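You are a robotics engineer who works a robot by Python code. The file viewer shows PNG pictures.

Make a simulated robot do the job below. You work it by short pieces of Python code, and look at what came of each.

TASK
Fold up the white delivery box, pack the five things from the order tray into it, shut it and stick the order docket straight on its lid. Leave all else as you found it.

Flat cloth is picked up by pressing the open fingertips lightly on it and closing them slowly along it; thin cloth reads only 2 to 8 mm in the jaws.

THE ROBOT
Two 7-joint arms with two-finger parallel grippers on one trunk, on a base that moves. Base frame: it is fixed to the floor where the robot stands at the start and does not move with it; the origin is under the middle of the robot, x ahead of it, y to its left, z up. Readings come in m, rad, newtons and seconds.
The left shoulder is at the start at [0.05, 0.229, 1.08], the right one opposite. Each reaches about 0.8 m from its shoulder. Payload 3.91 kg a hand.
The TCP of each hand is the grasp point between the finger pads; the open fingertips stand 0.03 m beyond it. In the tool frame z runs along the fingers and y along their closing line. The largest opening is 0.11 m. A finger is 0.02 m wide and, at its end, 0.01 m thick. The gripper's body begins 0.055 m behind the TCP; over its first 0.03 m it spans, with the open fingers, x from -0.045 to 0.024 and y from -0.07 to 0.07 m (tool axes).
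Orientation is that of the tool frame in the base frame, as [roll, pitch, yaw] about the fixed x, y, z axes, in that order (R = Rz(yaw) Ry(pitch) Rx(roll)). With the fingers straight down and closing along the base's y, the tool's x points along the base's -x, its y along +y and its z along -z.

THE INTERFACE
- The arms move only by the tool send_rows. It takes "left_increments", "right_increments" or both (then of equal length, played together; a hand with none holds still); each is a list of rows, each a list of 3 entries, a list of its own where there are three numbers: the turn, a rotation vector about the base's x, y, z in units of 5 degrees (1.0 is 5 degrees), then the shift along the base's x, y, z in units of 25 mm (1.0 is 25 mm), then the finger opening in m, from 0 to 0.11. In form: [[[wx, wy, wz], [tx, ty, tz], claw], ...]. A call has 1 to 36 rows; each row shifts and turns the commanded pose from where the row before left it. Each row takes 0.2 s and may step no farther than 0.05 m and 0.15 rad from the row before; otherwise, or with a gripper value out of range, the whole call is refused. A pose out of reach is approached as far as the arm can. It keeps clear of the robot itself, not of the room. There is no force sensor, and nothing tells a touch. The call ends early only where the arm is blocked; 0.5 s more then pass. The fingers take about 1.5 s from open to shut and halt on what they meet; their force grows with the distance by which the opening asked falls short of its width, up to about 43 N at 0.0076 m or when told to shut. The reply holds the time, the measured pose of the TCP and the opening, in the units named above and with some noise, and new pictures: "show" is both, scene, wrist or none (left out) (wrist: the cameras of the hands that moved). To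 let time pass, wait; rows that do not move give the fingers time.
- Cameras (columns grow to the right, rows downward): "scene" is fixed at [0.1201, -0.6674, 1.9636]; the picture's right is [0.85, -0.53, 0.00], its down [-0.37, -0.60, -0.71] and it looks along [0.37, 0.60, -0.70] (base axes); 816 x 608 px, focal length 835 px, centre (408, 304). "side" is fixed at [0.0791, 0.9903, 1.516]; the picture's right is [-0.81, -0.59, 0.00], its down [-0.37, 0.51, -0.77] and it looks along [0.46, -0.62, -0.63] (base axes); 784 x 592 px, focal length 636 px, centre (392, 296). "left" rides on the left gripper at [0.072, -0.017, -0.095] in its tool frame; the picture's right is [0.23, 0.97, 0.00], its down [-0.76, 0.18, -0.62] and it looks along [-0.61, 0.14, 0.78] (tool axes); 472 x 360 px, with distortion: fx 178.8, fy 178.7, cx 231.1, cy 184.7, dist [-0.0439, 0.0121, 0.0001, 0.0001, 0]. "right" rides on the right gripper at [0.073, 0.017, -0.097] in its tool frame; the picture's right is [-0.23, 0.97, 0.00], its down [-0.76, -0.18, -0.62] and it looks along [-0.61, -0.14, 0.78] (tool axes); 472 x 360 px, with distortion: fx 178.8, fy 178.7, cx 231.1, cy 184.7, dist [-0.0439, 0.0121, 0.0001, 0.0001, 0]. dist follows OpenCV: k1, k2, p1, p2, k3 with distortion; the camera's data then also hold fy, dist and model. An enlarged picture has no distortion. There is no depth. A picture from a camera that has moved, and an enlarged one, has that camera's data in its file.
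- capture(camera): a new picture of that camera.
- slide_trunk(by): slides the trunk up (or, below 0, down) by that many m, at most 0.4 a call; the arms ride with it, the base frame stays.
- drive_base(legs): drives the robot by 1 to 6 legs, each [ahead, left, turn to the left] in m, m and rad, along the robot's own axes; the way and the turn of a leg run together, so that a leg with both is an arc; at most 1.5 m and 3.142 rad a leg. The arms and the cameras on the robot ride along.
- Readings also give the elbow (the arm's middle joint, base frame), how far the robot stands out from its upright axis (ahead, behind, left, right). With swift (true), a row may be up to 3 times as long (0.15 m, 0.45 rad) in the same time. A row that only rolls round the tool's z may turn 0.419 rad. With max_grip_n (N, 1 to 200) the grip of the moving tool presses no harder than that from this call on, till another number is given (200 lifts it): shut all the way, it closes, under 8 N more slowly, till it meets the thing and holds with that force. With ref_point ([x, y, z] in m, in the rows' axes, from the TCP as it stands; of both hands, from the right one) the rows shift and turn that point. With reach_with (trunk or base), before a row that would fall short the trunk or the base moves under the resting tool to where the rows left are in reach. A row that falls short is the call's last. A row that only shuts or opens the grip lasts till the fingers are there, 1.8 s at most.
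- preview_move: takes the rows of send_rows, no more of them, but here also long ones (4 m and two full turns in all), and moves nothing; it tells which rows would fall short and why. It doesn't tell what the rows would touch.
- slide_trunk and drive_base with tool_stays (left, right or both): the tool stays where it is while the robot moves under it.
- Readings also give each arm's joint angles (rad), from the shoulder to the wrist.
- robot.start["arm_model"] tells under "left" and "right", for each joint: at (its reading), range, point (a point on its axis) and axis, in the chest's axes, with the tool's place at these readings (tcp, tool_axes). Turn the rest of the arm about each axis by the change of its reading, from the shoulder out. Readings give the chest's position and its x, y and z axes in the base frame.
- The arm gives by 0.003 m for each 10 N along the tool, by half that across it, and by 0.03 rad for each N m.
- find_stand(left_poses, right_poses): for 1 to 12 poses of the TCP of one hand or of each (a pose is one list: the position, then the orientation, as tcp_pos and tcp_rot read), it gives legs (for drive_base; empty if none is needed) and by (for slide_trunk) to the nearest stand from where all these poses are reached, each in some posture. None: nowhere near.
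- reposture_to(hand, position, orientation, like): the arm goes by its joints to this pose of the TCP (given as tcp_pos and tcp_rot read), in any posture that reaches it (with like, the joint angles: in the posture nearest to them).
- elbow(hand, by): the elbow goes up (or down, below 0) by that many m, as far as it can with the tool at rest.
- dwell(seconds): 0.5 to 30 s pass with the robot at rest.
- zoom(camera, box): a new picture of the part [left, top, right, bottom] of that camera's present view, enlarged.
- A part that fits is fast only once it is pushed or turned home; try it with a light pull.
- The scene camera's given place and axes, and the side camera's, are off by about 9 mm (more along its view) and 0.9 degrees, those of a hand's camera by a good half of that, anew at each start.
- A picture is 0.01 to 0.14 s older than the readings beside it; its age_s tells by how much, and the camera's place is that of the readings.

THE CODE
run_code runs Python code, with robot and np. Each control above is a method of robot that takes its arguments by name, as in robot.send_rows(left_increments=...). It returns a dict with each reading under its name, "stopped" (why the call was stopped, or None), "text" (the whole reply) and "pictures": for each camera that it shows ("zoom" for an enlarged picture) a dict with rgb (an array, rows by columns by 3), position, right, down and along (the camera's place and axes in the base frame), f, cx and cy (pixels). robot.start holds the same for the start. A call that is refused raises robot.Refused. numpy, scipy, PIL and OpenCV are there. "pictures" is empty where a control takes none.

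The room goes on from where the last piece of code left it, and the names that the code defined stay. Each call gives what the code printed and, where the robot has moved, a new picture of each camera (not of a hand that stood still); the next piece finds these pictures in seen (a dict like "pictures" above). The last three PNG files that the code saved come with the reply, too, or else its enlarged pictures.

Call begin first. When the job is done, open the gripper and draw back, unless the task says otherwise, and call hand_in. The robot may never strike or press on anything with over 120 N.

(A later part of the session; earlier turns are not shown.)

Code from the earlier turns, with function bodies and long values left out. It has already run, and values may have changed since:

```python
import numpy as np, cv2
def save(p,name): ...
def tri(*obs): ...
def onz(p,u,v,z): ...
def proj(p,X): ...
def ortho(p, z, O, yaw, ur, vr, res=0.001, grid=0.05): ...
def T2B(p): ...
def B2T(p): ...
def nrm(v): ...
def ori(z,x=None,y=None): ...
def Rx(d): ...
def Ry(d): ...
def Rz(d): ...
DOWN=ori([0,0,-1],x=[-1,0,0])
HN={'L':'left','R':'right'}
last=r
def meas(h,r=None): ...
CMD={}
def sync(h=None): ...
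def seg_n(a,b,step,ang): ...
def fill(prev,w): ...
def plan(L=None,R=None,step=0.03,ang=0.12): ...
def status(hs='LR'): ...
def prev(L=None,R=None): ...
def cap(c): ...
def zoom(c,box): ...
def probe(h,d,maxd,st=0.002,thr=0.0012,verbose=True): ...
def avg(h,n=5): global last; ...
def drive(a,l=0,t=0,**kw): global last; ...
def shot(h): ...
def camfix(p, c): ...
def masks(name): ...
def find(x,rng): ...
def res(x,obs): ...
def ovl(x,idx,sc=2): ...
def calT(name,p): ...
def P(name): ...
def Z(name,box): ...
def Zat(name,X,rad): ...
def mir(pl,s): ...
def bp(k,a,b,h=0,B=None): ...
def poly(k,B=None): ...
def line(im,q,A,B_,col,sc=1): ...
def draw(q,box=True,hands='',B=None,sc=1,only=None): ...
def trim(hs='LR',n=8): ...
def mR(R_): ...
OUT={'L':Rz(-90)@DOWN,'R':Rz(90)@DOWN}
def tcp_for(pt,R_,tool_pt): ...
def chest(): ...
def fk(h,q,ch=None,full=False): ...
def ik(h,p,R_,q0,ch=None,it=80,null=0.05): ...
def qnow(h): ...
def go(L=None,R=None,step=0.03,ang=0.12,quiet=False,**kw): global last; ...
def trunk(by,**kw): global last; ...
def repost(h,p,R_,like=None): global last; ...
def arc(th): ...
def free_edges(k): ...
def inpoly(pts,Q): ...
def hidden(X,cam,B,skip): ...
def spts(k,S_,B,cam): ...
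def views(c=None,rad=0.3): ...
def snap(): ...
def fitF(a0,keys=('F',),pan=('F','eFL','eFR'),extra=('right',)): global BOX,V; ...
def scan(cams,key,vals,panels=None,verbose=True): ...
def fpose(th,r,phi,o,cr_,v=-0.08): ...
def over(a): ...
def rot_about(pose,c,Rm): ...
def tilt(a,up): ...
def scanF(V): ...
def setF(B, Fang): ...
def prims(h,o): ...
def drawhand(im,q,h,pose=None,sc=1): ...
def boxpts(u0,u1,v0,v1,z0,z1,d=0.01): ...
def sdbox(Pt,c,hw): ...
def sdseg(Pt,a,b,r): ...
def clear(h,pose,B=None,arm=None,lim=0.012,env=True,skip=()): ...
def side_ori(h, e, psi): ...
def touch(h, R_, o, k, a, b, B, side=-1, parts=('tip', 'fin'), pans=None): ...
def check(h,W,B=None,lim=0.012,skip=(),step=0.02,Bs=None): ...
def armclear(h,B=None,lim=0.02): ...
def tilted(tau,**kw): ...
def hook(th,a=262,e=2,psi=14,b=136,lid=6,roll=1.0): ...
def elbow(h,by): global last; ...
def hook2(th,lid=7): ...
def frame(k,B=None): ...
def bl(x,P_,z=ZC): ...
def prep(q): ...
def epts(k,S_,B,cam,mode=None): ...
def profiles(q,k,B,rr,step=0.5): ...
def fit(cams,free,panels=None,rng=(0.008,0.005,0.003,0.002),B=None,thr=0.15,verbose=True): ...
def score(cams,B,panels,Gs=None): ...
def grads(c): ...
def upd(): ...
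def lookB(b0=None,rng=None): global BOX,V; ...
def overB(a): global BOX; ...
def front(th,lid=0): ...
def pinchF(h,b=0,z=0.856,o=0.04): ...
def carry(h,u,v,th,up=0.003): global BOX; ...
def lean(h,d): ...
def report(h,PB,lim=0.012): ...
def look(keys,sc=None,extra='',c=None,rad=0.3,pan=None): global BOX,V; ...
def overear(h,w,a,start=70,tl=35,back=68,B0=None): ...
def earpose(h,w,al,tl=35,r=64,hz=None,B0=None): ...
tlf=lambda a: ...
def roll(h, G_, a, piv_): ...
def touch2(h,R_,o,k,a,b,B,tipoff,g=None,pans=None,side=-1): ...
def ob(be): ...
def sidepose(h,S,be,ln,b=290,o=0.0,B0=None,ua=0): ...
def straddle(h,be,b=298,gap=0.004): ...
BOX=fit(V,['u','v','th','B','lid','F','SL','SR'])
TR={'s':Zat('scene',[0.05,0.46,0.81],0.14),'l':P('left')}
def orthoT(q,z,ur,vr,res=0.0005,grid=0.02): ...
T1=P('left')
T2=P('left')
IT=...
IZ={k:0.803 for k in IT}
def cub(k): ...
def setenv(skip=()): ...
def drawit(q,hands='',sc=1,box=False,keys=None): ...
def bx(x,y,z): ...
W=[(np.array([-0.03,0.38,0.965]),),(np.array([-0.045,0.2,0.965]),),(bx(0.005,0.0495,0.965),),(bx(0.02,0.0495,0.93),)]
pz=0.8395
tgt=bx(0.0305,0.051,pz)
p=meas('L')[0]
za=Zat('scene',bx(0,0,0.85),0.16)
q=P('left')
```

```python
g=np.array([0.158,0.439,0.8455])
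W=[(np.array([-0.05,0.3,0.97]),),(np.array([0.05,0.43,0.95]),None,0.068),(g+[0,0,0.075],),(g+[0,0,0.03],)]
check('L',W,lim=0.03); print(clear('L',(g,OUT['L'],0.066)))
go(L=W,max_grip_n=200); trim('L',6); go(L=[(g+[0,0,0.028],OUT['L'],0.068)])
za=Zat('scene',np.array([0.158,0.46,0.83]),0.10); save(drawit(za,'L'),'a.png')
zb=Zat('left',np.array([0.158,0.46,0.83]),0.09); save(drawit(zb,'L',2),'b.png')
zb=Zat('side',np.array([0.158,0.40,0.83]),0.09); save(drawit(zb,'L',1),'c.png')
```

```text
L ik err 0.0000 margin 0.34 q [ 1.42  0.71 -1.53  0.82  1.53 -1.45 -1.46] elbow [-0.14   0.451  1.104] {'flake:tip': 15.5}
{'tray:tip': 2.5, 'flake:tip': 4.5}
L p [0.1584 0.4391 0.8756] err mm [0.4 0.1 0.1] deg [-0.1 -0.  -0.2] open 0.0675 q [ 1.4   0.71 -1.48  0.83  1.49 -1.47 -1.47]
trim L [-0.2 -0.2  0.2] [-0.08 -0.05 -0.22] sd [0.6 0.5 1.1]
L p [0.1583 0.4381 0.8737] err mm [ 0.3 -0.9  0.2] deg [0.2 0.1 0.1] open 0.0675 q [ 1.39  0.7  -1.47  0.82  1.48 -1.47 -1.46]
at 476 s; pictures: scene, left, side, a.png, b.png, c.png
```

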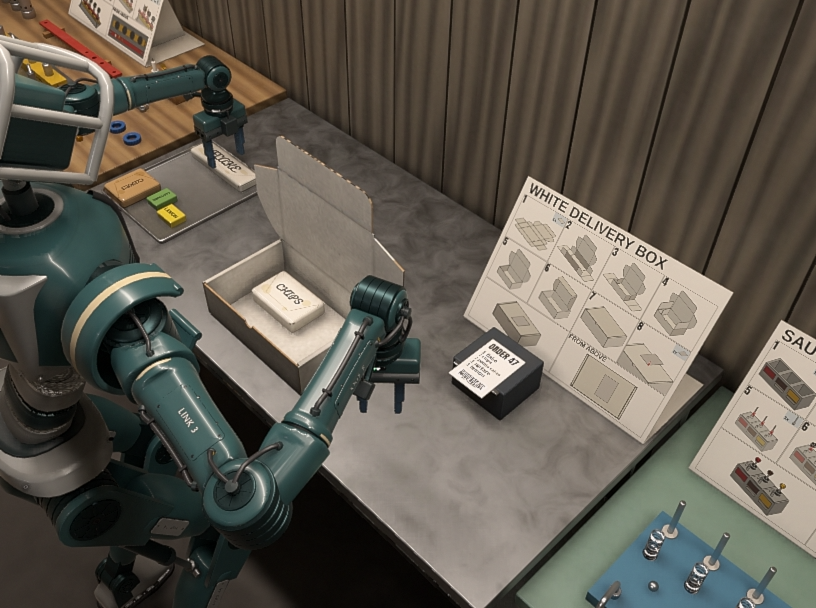

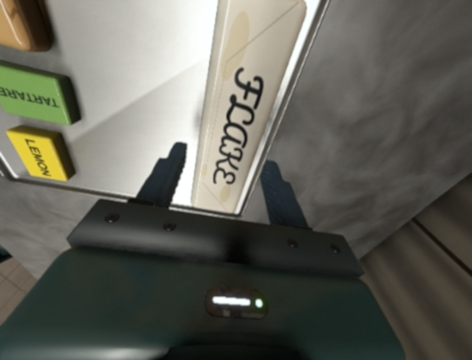

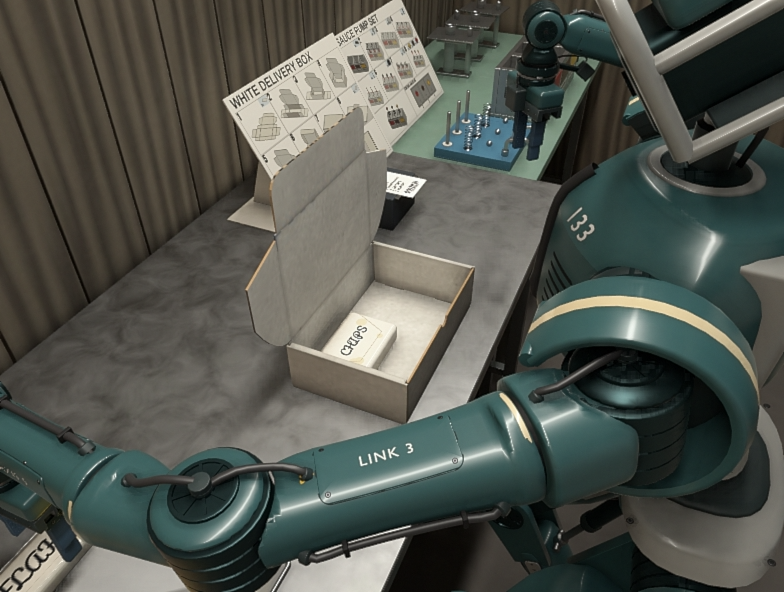

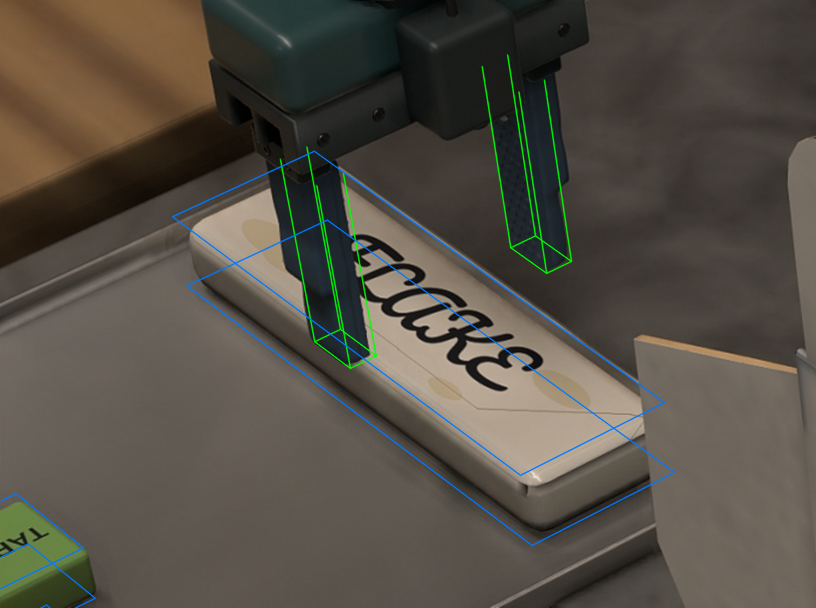

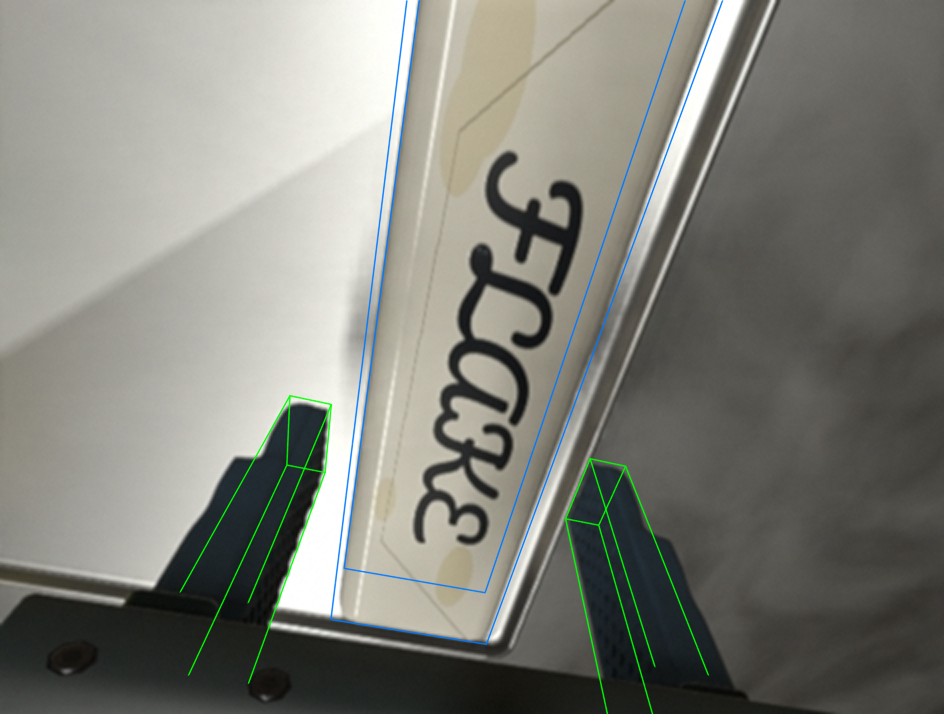

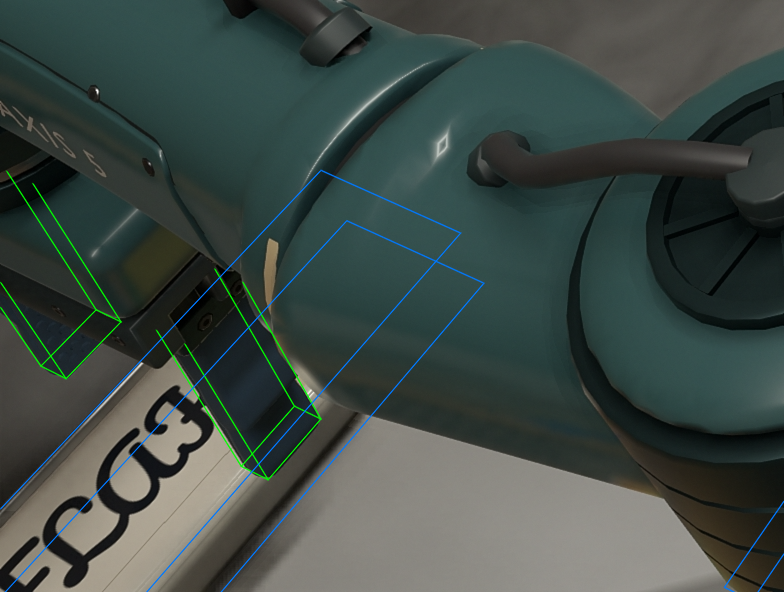

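```python
T3=P('left')
ims=[]
for z in (0.810,0.815,0.820):
    ims.append(np.vstack([orthoT(q,z,(0.17,0.22),(0.33,0.45),res=0.0004,grid=0.01) for q in (T1,T3,TR['l'] if 'l' in TR else T1)]))
save(np.hstack(ims),'a.png')
ims=[]
S_=P('scene')
zs=Zat('scene',np.array([-0.06,0.36,0.81]),0.06)
for z in (0.810,0.815,0.820):
    ims.append(np.vstack([orthoT(q,z,(-0.11,-0.03),(0.31,0.41),res=0.0003,grid=0.01) for q in (T2,zs,T3)]))
save(np.hstack(ims),'b.png')
```

```text
at 476 s; pictures: a.png, b.png
```

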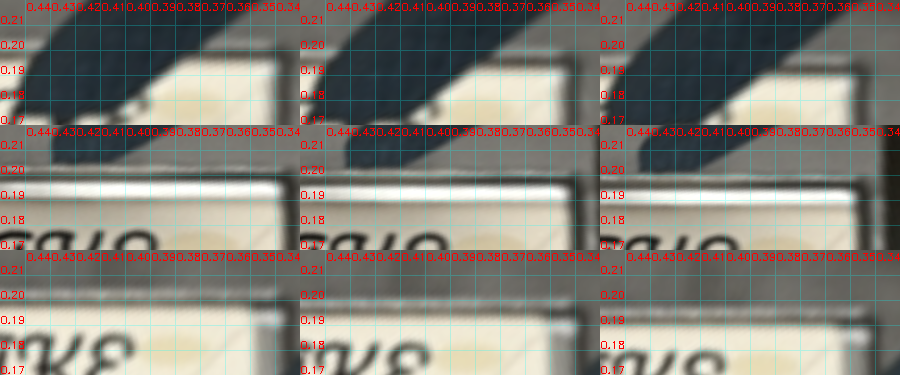

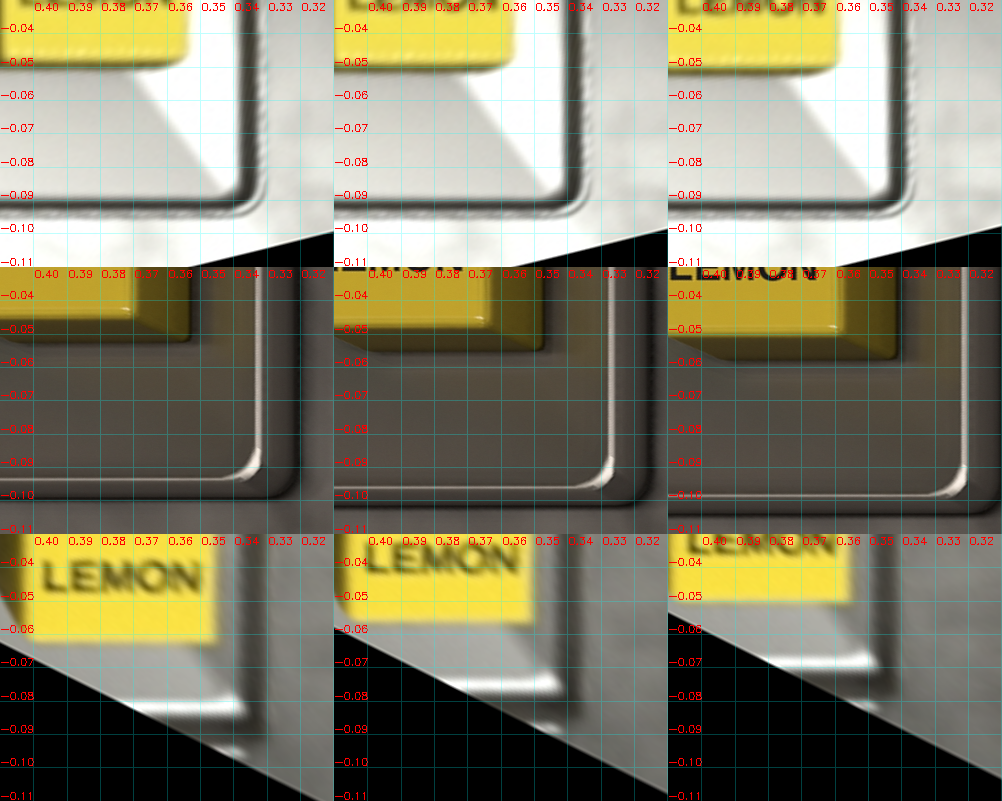

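```python
def grip(h,N,o=0.0):
    go(**{h:[(CMD[h][0],None,o)]},max_grip_n=N,quiet=True) 
    go(**{h:[(CMD[h][0],None,o)]})
def rows1(h,o,**kw):
    global last
    last=robot.send_rows(**{HN[h]+'_increments':[[[0,0,0],[0,0,0],float(o)]]},**kw); CMD[h][2]=o; status(h)
g=np.array([0.1583,0.439,0.8448])
go(L=[(g+[0,0,0.012],None,0.064),(g,)],step=0.006)
rows1('L',0.03,max_grip_n=28); rows1('L',0.03)
gz=meas('L')[0][2]
go(L=[(g+[0,0,0.02],)],step=0.005)
za=Zat('scene',np.array([0.158,0.46,0.84]),0.10); save(za['rgb'],'a.png')
go(L=[(g+[0,0,0.07],),(np.array([0.04,0.43,0.96]),)],step=0.02)
zb=Zat('scene',np.array([0.04,0.45,0.94]),0.12); save(zb['rgb'],'b.png')
```

```text
L p [0.159  0.4399 0.8447] err mm [ 0.7  0.9 -0.1] deg [0.1 0.1 0. ] open 0.0643 q [ 1.34  0.68 -1.46  0.77  1.47 -1.42 -1.48]
L p [0.159  0.4399 0.8448] err mm [0.7 0.9 0. ] deg [0.1 0.3 0. ] open 0.0578 q [ 1.34  0.68 -1.46  0.77  1.47 -1.42 -1.48]
L p [0.159  0.4399 0.8448] err mm [0.7 0.9 0. ] deg [0.1 0.3 0. ] open 0.0576 q [ 1.34  0.68 -1.46  0.77  1.47 -1.42 -1.48]
L p [0.157  0.4386 0.8653] err mm [-1.3 -0.4  0.5] deg [-0.1  0.2 -0.1] open 0.0576 q [ 1.39  0.7  -1.5   0.8   1.5  -1.45 -1.47]
L p [0.0399 0.4287 0.9604] err mm [-0.1 -1.3  0.4] deg [0.2 0.2 0.1] open 0.0576 q [ 1.46  1.14 -1.4   1.59  1.52 -1.64 -1.13]
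at 482 s; pictures: scene, left, side, a.png, b.png
```

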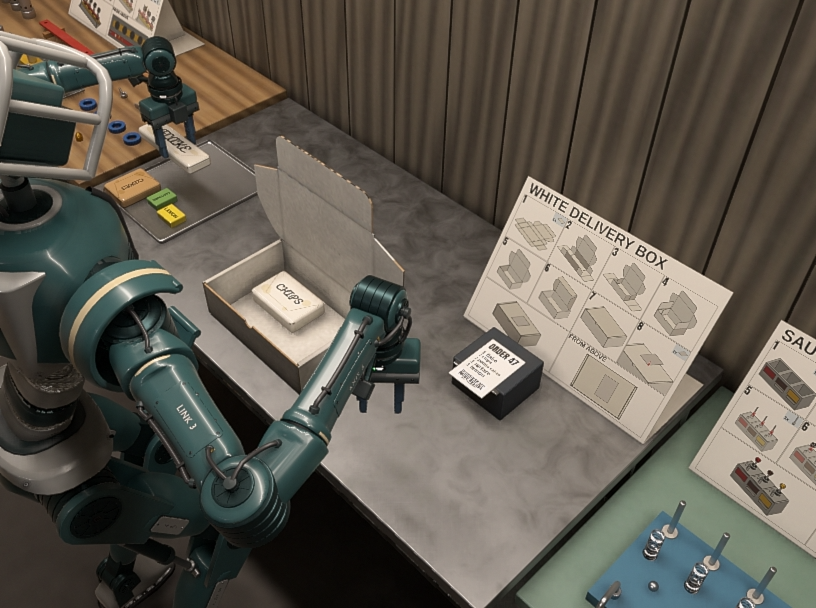

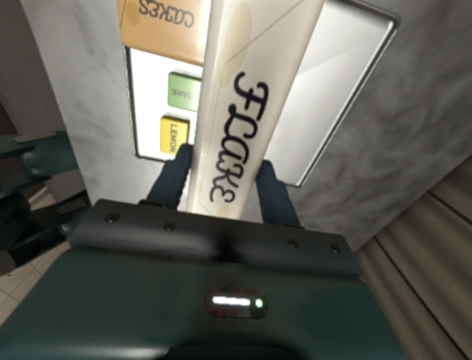

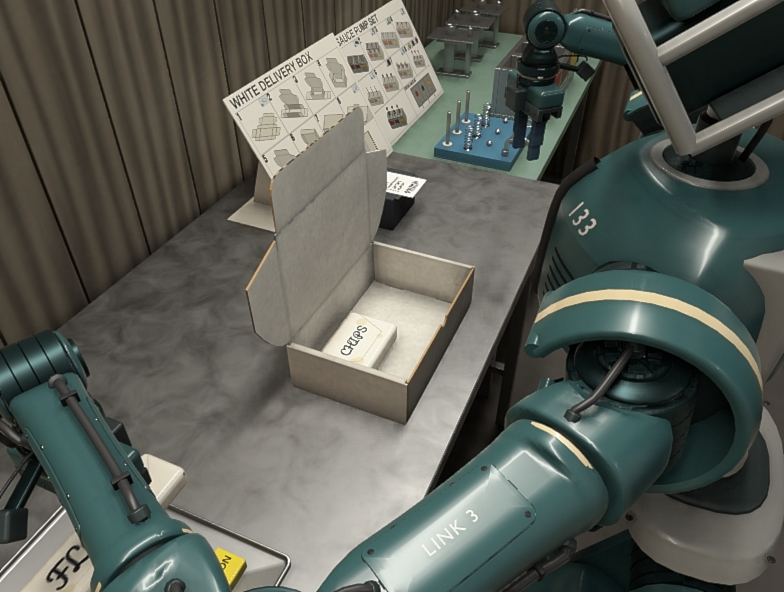

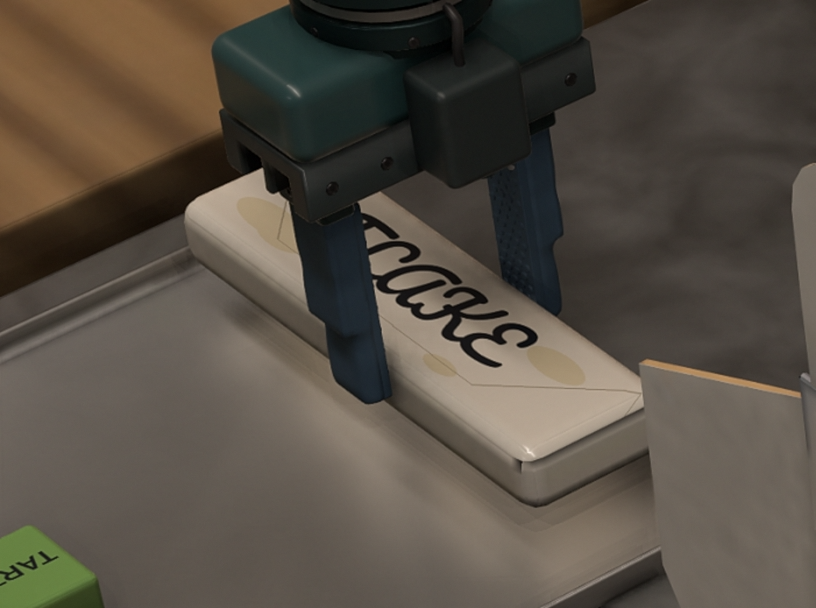

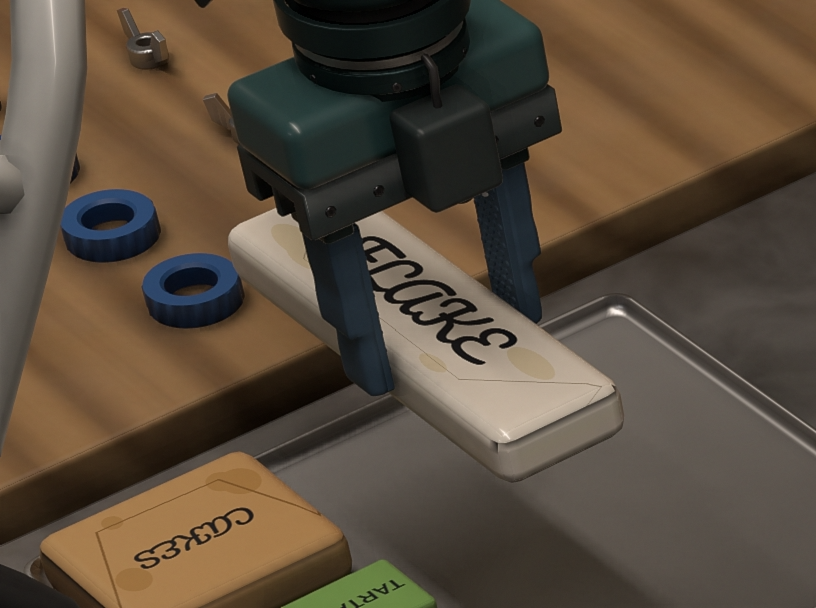

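```python
setenv(skip=('flake',))
W=[(np.array([-0.07,0.3,0.965]),),(bx(-0.0427,-0.029,0.965),),(bx(-0.0427,-0.029,0.935),)]
check('L',W,lim=0.03); print(clear('L',(bx(-0.0427,-0.029,0.8455),OUT['L'],0.062)))
go(L=W,step=0.025); trim('L',6); go(L=[(bx(-0.0427,-0.029,0.93),Rz(BOX['th'])@OUT['L'])]); go(L=[(bx(-0.0427,-0.029,0.888),)],step=0.01)
p=meas('L')[0]; IT['flake'][:3]=[p[0],p[1]+0.018,0.058]; IZ['flake']=p[2]-0.042
za=Zat('scene',bx(0,0,0.85),0.16); save(drawit(za,'L',box=False,keys=['chips','flake']),'b.png')
q=P('left'); save(drawit(q,'L',2,box=True,keys=['chips','flake']),'c.png')
```

```text
L ik err 0.0000 margin 0.31 q [ 1.51 -0.09 -1.58  1.59  1.51 -1.57  0.1 ] elbow [-0.08   0.218  1.126] {'F:tip': 29.8}
{'F:tip': 6.4, 'F:fin': 0.7, 'F:mnt': 1.1, 'chips:tip': 4.2, 'chips:fin': 6.8}
L p [-0.0906 -0.0807  0.9352] err mm [-1.   1.4  0.2] deg [0.2 0.1 0.1] open 0.0576 q [ 1.48 -0.09 -1.54  1.6   1.48 -1.61  0.11]
trim L [-1.2  0.5  0.7] [0.17 0.15 0.05] sd [0.5 0.6 0.6]
L p [-0.0884 -0.0841  0.9294] err mm [ 1.2 -2.  -0.6] deg [0.2 0.1 0.2] open 0.0576 q [ 1.48 -0.09 -1.56  1.58  1.49 -1.59  0.1 ]
L p [-0.0884 -0.0827  0.8877] err mm [ 1.2 -0.6 -0.3] deg [0.2 0.1 0.1] open 0.0576 q [ 1.41 -0.09 -1.63  1.56  1.42 -1.53  0.09]
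at 493 s; pictures: scene, left, side, b.png, c.png
```

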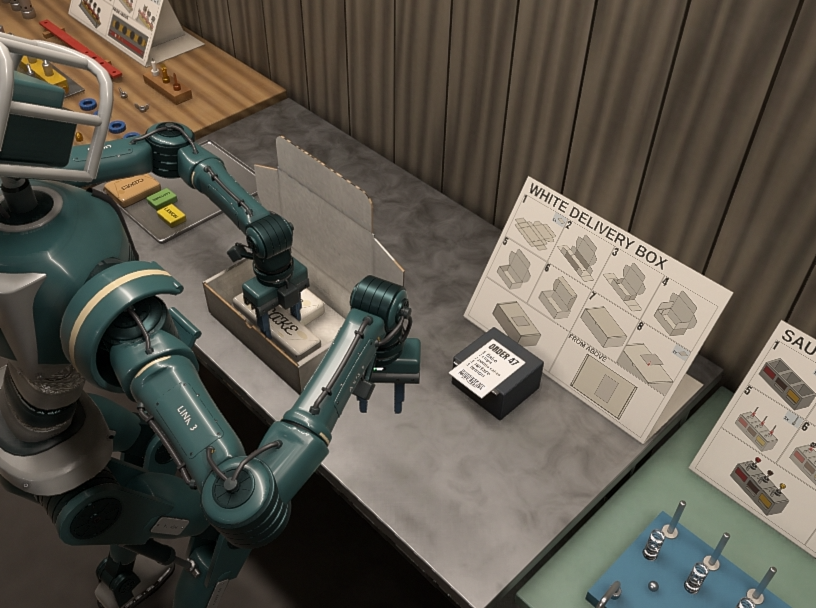

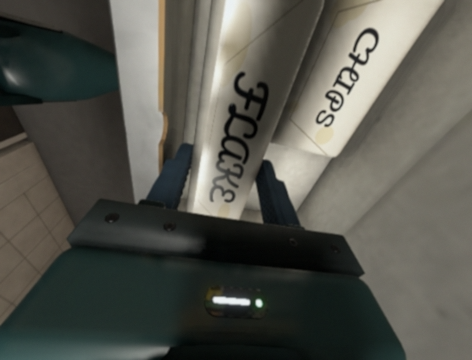

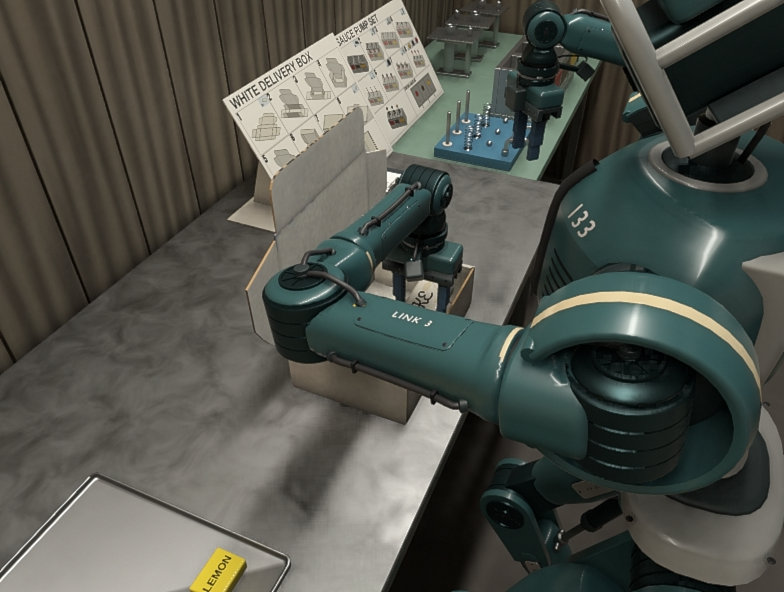

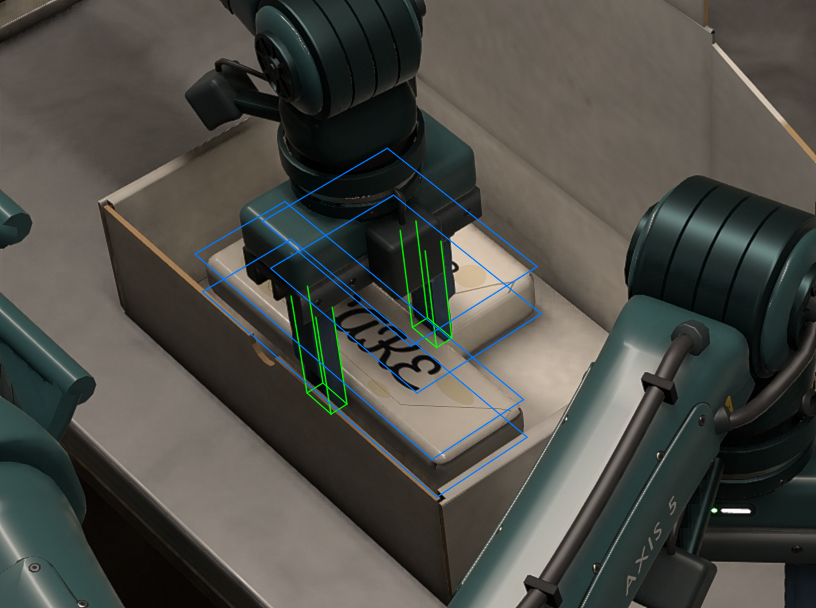

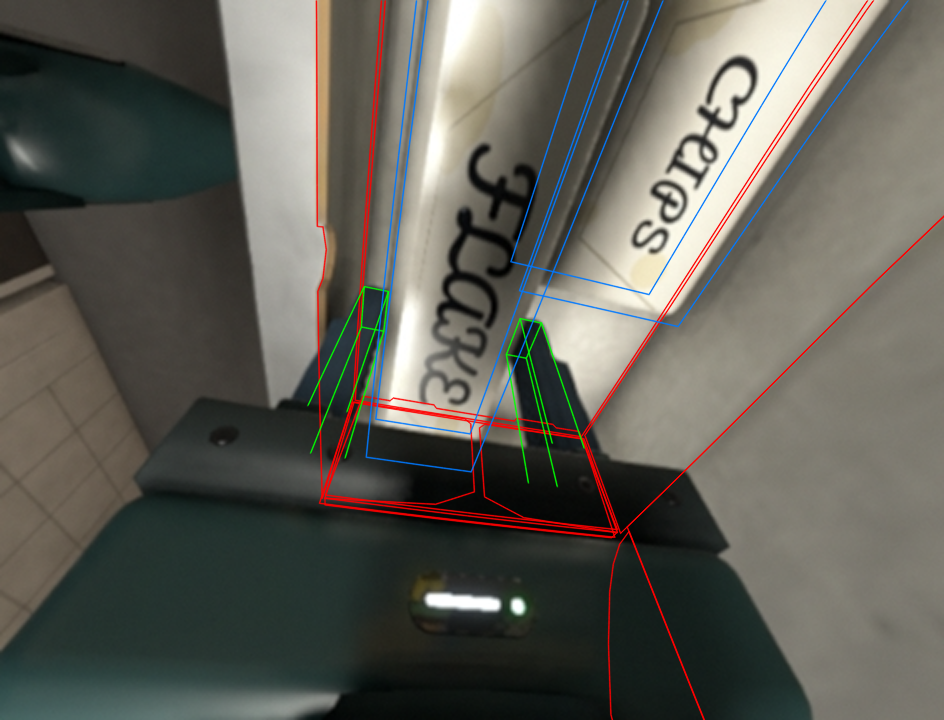

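```python
go(L=[(bx(-0.0435,-0.029,0.862),)],step=0.005)
go(L=[(bx(-0.0435,-0.029,0.8462),)],step=0.004)
p=meas('L')[0]; IT['flake'][:3]=[p[0],p[1]+0.018,0.058]; IZ['flake']=0.8035
go(L=[(bx(-0.0428,-0.029,0.8462),None,0.0625)]); go(L=[(CMD['L'][0],)])
go(L=[(bx(-0.0425,-0.029,0.868),)],step=0.006)
go(L=[(bx(-0.035,-0.029,0.93),),(bx(-0.03,0.06,0.98),)],step=0.02)
setenv()
za=Zat('scene',bx(0,0,0.85),0.16); save(drawit(za,'',box=True,keys=['chips','flake']),'b.png')
q=P('left'); save(orthoT(q,0.828,(-0.15,0.06),(-0.2,0.10),res=0.0004),'c.png')
```

```text
L p [-0.0893 -0.0823  0.861 ] err mm [ 1.1 -0.2 -1. ] deg [0.2 0.2 0.2] open 0.0576 q [ 1.37 -0.09 -1.67  1.54  1.37 -1.49  0.08]
L p [-0.0898 -0.084   0.8448] err mm [ 0.6 -1.9 -1.4] deg [0.2 0.2 0.1] open 0.0576 q [ 1.34 -0.1  -1.69  1.53  1.35 -1.47  0.08]
L p [-0.0895 -0.0826  0.8461] err mm [ 0.2 -0.5 -0.1] deg [0.2 0.1 0.2] open 0.0624 q [ 1.34 -0.1  -1.69  1.52  1.35 -1.47  0.07]
L p [-0.0896 -0.0826  0.8461] err mm [ 0.1 -0.4 -0.1] deg [0.2 0.2 0.2] open 0.0624 q [ 1.34 -0.1  -1.69  1.52  1.35 -1.47  0.07]
L p [-0.0885 -0.0829  0.8676] err mm [ 0.9 -0.8 -0.4] deg [0.2 0.1 0.2] open 0.0624 q [ 1.38 -0.09 -1.65  1.55  1.38 -1.51  0.08]
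L p [-0.0756  0.0084  0.9788] err mm [ 1.1  1.5 -1.2] deg [0.1 0.1 0.1] open 0.0624 q [ 1.57  0.2  -1.47  1.83  1.6  -1.67  0.06]
at 500 s; pictures: scene, left, side, b.png, c.png
```

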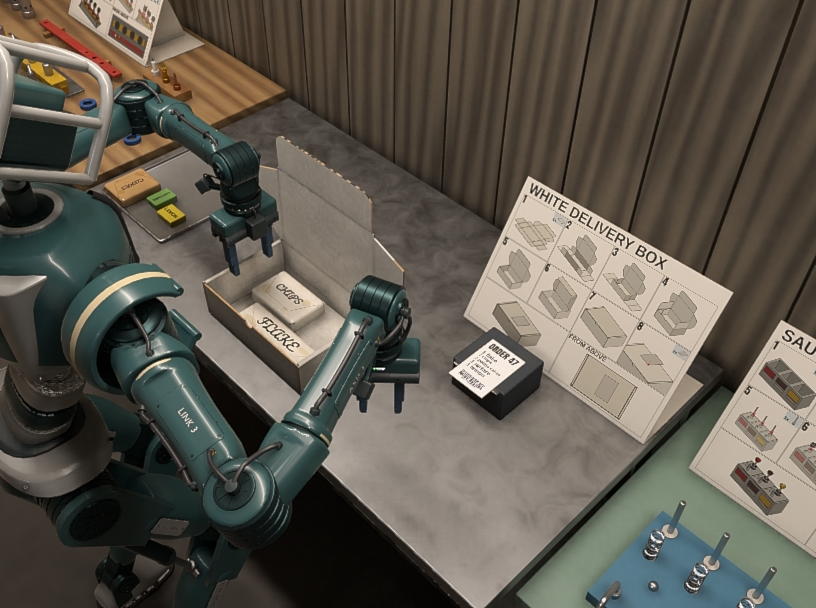

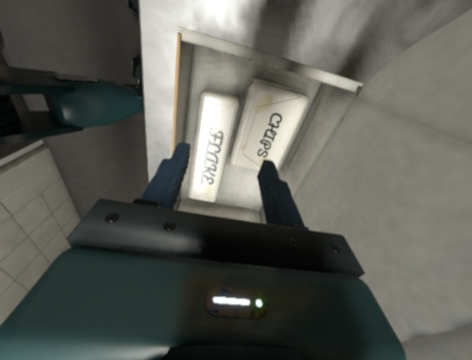

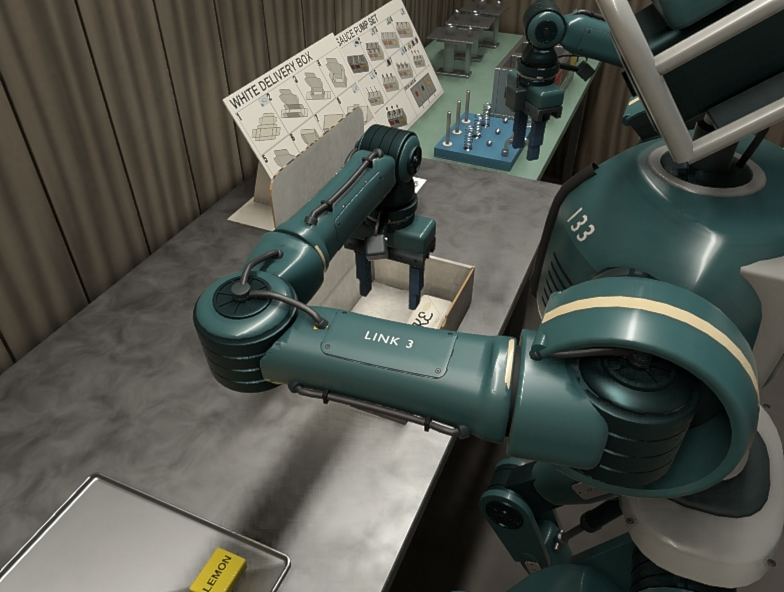

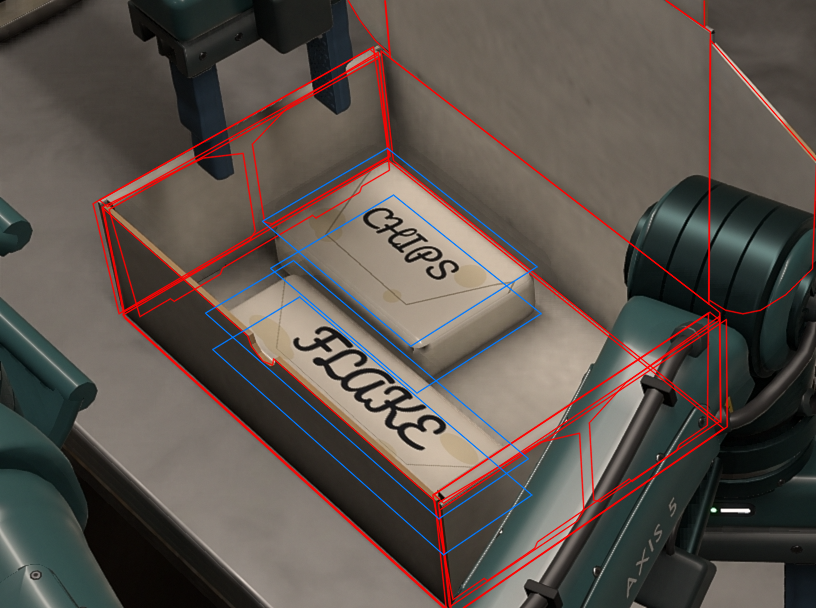

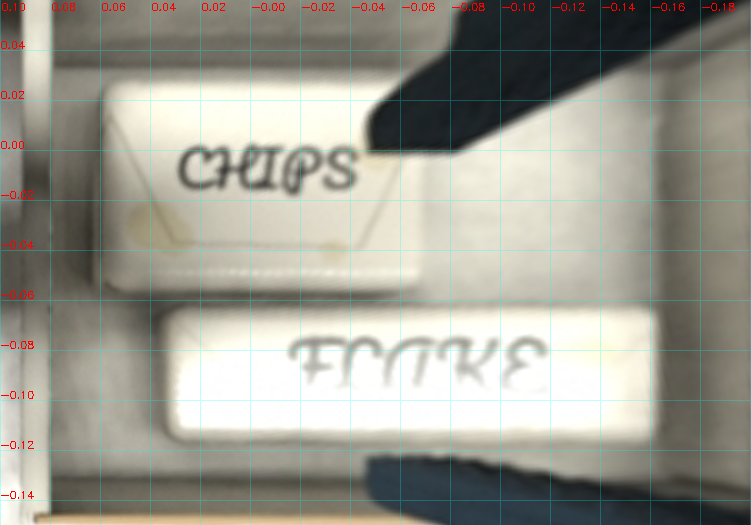

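```python
IT['flake'][2]=0.055; IT['chips'][2:4]=[0.083,0.127]; IT['cakes'][2:4]=[0.095,0.082]; setenv()
g=np.array([-0.055,0.527,0.8448])
tg=bx(0.023,-0.0705,0.8455)
q,e,mg,pts=ik('L',tg,DOWN,[1.35,-0.1,-1.6,1.4,1.35,-1.47,1.4]); print(e,mg,q,clear('L',(tg,DOWN,0.089),arm=pts,lim=0.02))
W=[(np.array([-0.07,0.3,0.98]),None,0.094),(np.array([-0.055,0.5,0.95]),DOWN),(g+[0,0,0.03],)]
check('L',W,lim=0.03); print(clear('L',(g,DOWN,0.094)))
go(L=W,max_grip_n=200); trim('L',6); go(L=[(g+[0,0,0.028],DOWN,0.094)])
za=Zat('scene',np.array([-0.04,0.5,0.83]),0.10); save(drawit(za,'L'),'a.png')
q=P('left'); save(drawit(q,'L',2),'b.png')
save(orthoT(q,0.826,(-0.12,0.04),(0.42,0.60),res=0.0003,grid=0.01),'c.png')
```

```text
2.024622444711671e-16 0.13959539095377083 [ 1.312  -0.2618 -1.5947  1.1069  1.3274 -1.4988  1.3761] {'base:tip': 13.4, 'eBR:tip': 14.6, 'eBR:fin': 9.6, 'eBR:mnt': 9.9, 'eFR:fin': 16.7, 'SR:tip': 18.3, 'SR:fin': 13.8, 'SR:mnt': 12.7, 'spR:fin': 5.9, 'spR:mnt': 4.2, 'IR:tip': 9.9, 'IR:fin': 4.7, 'IR:mnt': 3.6, 'chips:tip': 2.9, 'chips:fin': 6.0, 'table:tip': 15.5}
L ik err 0.0000 margin 0.33 q [ 1.41  1.5  -1.63  1.72  1.53 -1.36  0.22] elbow [-0.345  0.572  1.13 ] {'cakes:tip': 15.0, 'tartare:tip': 22.0}
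{'tray:tip': 1.8, 'cakes:tip': 6.0, 'tartare:tip': 3.0}
L p [-0.0539  0.5266  0.8748] err mm [ 1.1 -0.4  0. ] deg [0.2 0.1 0.1] open 0.0945 q [ 1.27  1.49 -1.49  1.71  1.51 -1.36  0.22]
trim L [ 1.  -0.7  0.4] [0.19 0.1  0.07] sd [0.6 0.8 0.7]
L p [-0.0547  0.5275  0.8733] err mm [0.3 0.5 0.5] deg [0.2 0.1 0. ] open 0.0945 q [ 1.26  1.5  -1.49  1.72  1.51 -1.35  0.22]
at 510 s; pictures: scene, left, side, a.png, b.png, c.png
```

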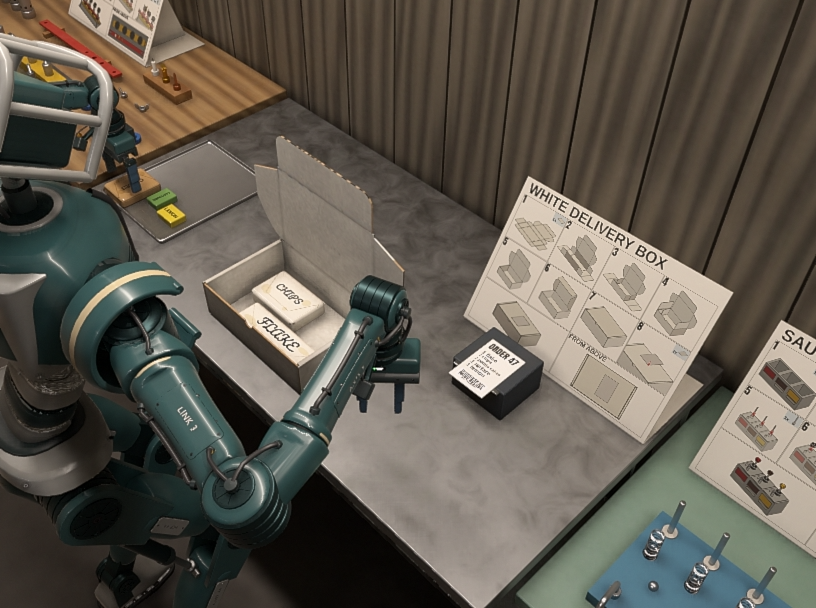

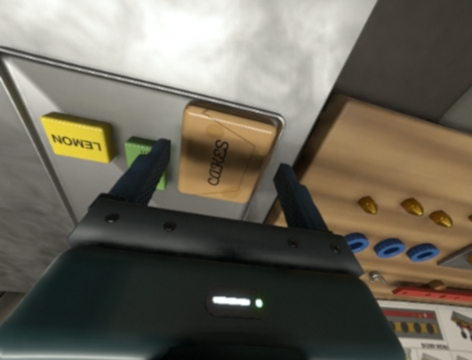

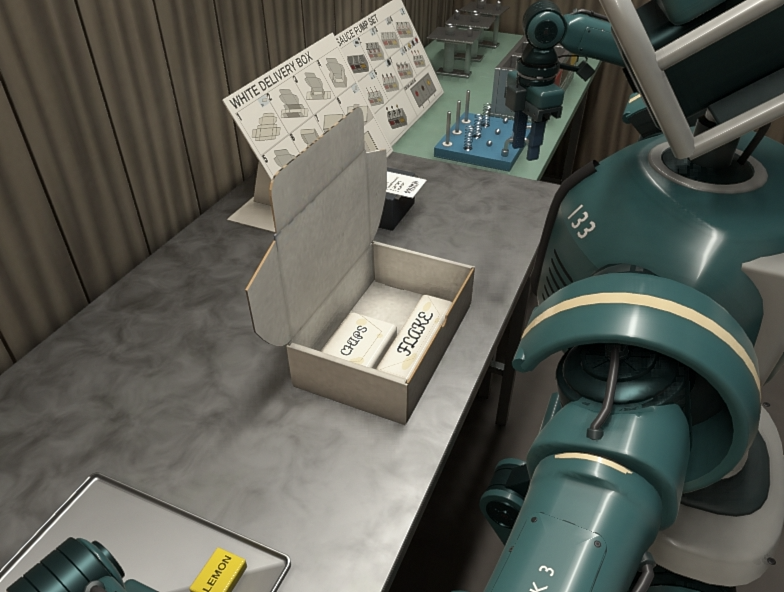

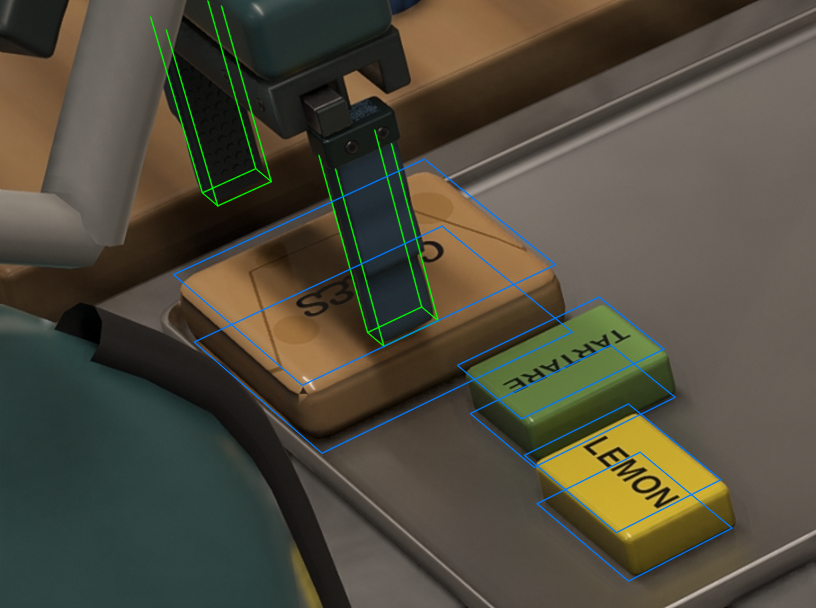

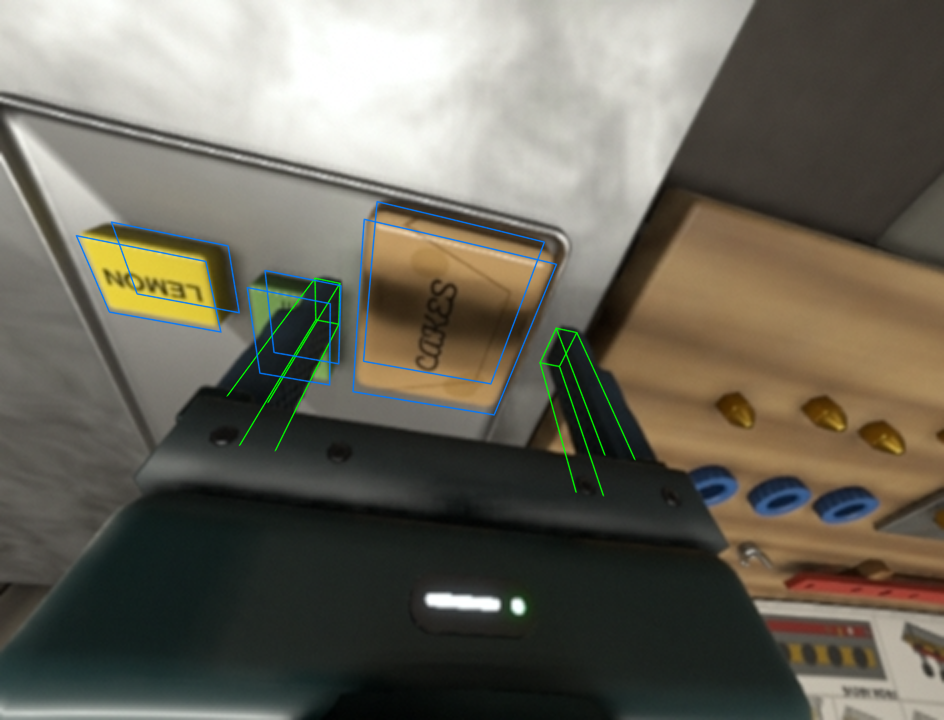

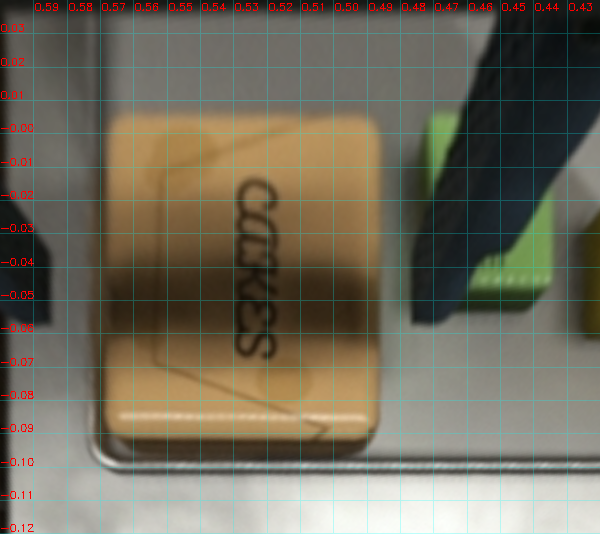

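```python
g=np.array([-0.056,0.5275,0.8448])
go(L=[(g+[0,0,0.014],None,0.091),(g,)],step=0.006)
rows1('L',0.05,max_grip_n=25); rows1('L',0.05)
gp=meas('L')[0]; off=np.array([-0.042-gp[0],0,0.803-gp[2]]); print(off)
go(L=[(g+[0,0,0.025],)],step=0.006)
go(L=[(g+[0,0,0.12],)],step=0.02)
setenv(skip=('cakes',))
W=[(np.array([-0.06,0.3,0.965]),),(bx(0.0,-0.0705,0.965),),(bx(0.02,-0.0705,0.935),)]
check('L',W,lim=0.03)
go(L=W,step=0.025); trim('L',6); go(L=[(bx(0.0225,-0.071,0.93),Rz(BOX['th'])@DOWN)]); go(L=[(bx(0.0225,-0.071,0.888),)],step=0.01)
p=meas('L')[0]; IT['cakes'][:2]=(p+off)[:2]; IZ['cakes']=p[2]+off[2]
za=Zat('scene',bx(0,0,0.85),0.16); save(drawit(za,'L',box=False,keys=['chips','flake','cakes']),'b.png')
q=P('left'); save(drawit(q,'L',2,box=True,keys=['chips','flake','cakes']),'c.png')
za=Zat('side',bx(0.02,-0.06,0.85),0.12); save(drawit(za,'L',box=True,keys=['chips','flake','cakes']),'a.png')
```

```text
L p [-0.0568  0.5271  0.8442] err mm [-0.8 -0.4 -0.6] deg [-0.2 -0.2  0.3] open 0.0906 q [ 1.21  1.48 -1.52  1.7   1.5  -1.26  0.22]
L p [-0.0569  0.527   0.8442] err mm [-0.9 -0.5 -0.6] deg [-0.2 -0.2  0.3] open 0.0846 q [ 1.21  1.48 -1.52  1.7   1.5  -1.26  0.22]
L p [-0.0569  0.527   0.8442] err mm [-0.9 -0.5 -0.6] deg [-0.2 -0.2  0.3] open 0.0846 q [ 1.21  1.48 -1.52  1.7   1.5  -1.26  0.22]
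[ 0.0149  0.     -0.0412]
L p [-0.0558  0.5281  0.8699] err mm [0.2 0.6 0.1] deg [-0.2 -0.2  0.3] open 0.0846 q [ 1.24  1.5  -1.48  1.72  1.52 -1.33  0.22]
L p [-0.0564  0.5292  0.9637] err mm [-0.4  1.7 -1.1] deg [-0.2 -0.2  0.3] open 0.0846 q [ 1.36  1.53 -1.32  1.75  1.57 -1.61  0.21]
L ik err 0.0000 margin 0.16 q [ 1.51 -0.24 -1.56  1.19  1.51 -1.57  1.43] elbow [-0.089  0.17   1.126] {'lid:bump': 29.5, 'tuck:wrist': 28.3}
L p [-0.0278 -0.1247  0.934 ] err mm [-0.8 -1.  -1. ] deg [-0.2 -0.2  0.3] open 0.0846 q [ 1.49 -0.25 -1.53  1.19  1.47 -1.59  1.43]
trim L [ 0.1 -0.7 -1.1] [-0.21 -0.17  0.32] sd [1.  0.7 0.3]
L p [-0.0249 -0.1238  0.9317] err mm [-0.4  0.4  1.7] deg [ 0.1  0.2 -0.2] open 0.0846 q [ 1.48 -0.25 -1.53  1.17  1.47 -1.6   1.41]
L p [-0.024  -0.1235  0.8886] err mm [0.6 0.7 0.6] deg [ 0.   0.2 -0.2] open 0.0846 q [ 1.42 -0.25 -1.6   1.16  1.44 -1.52  1.4 ]
at 527 s; pictures: scene, left, side, b.png, c.png, a.png
```

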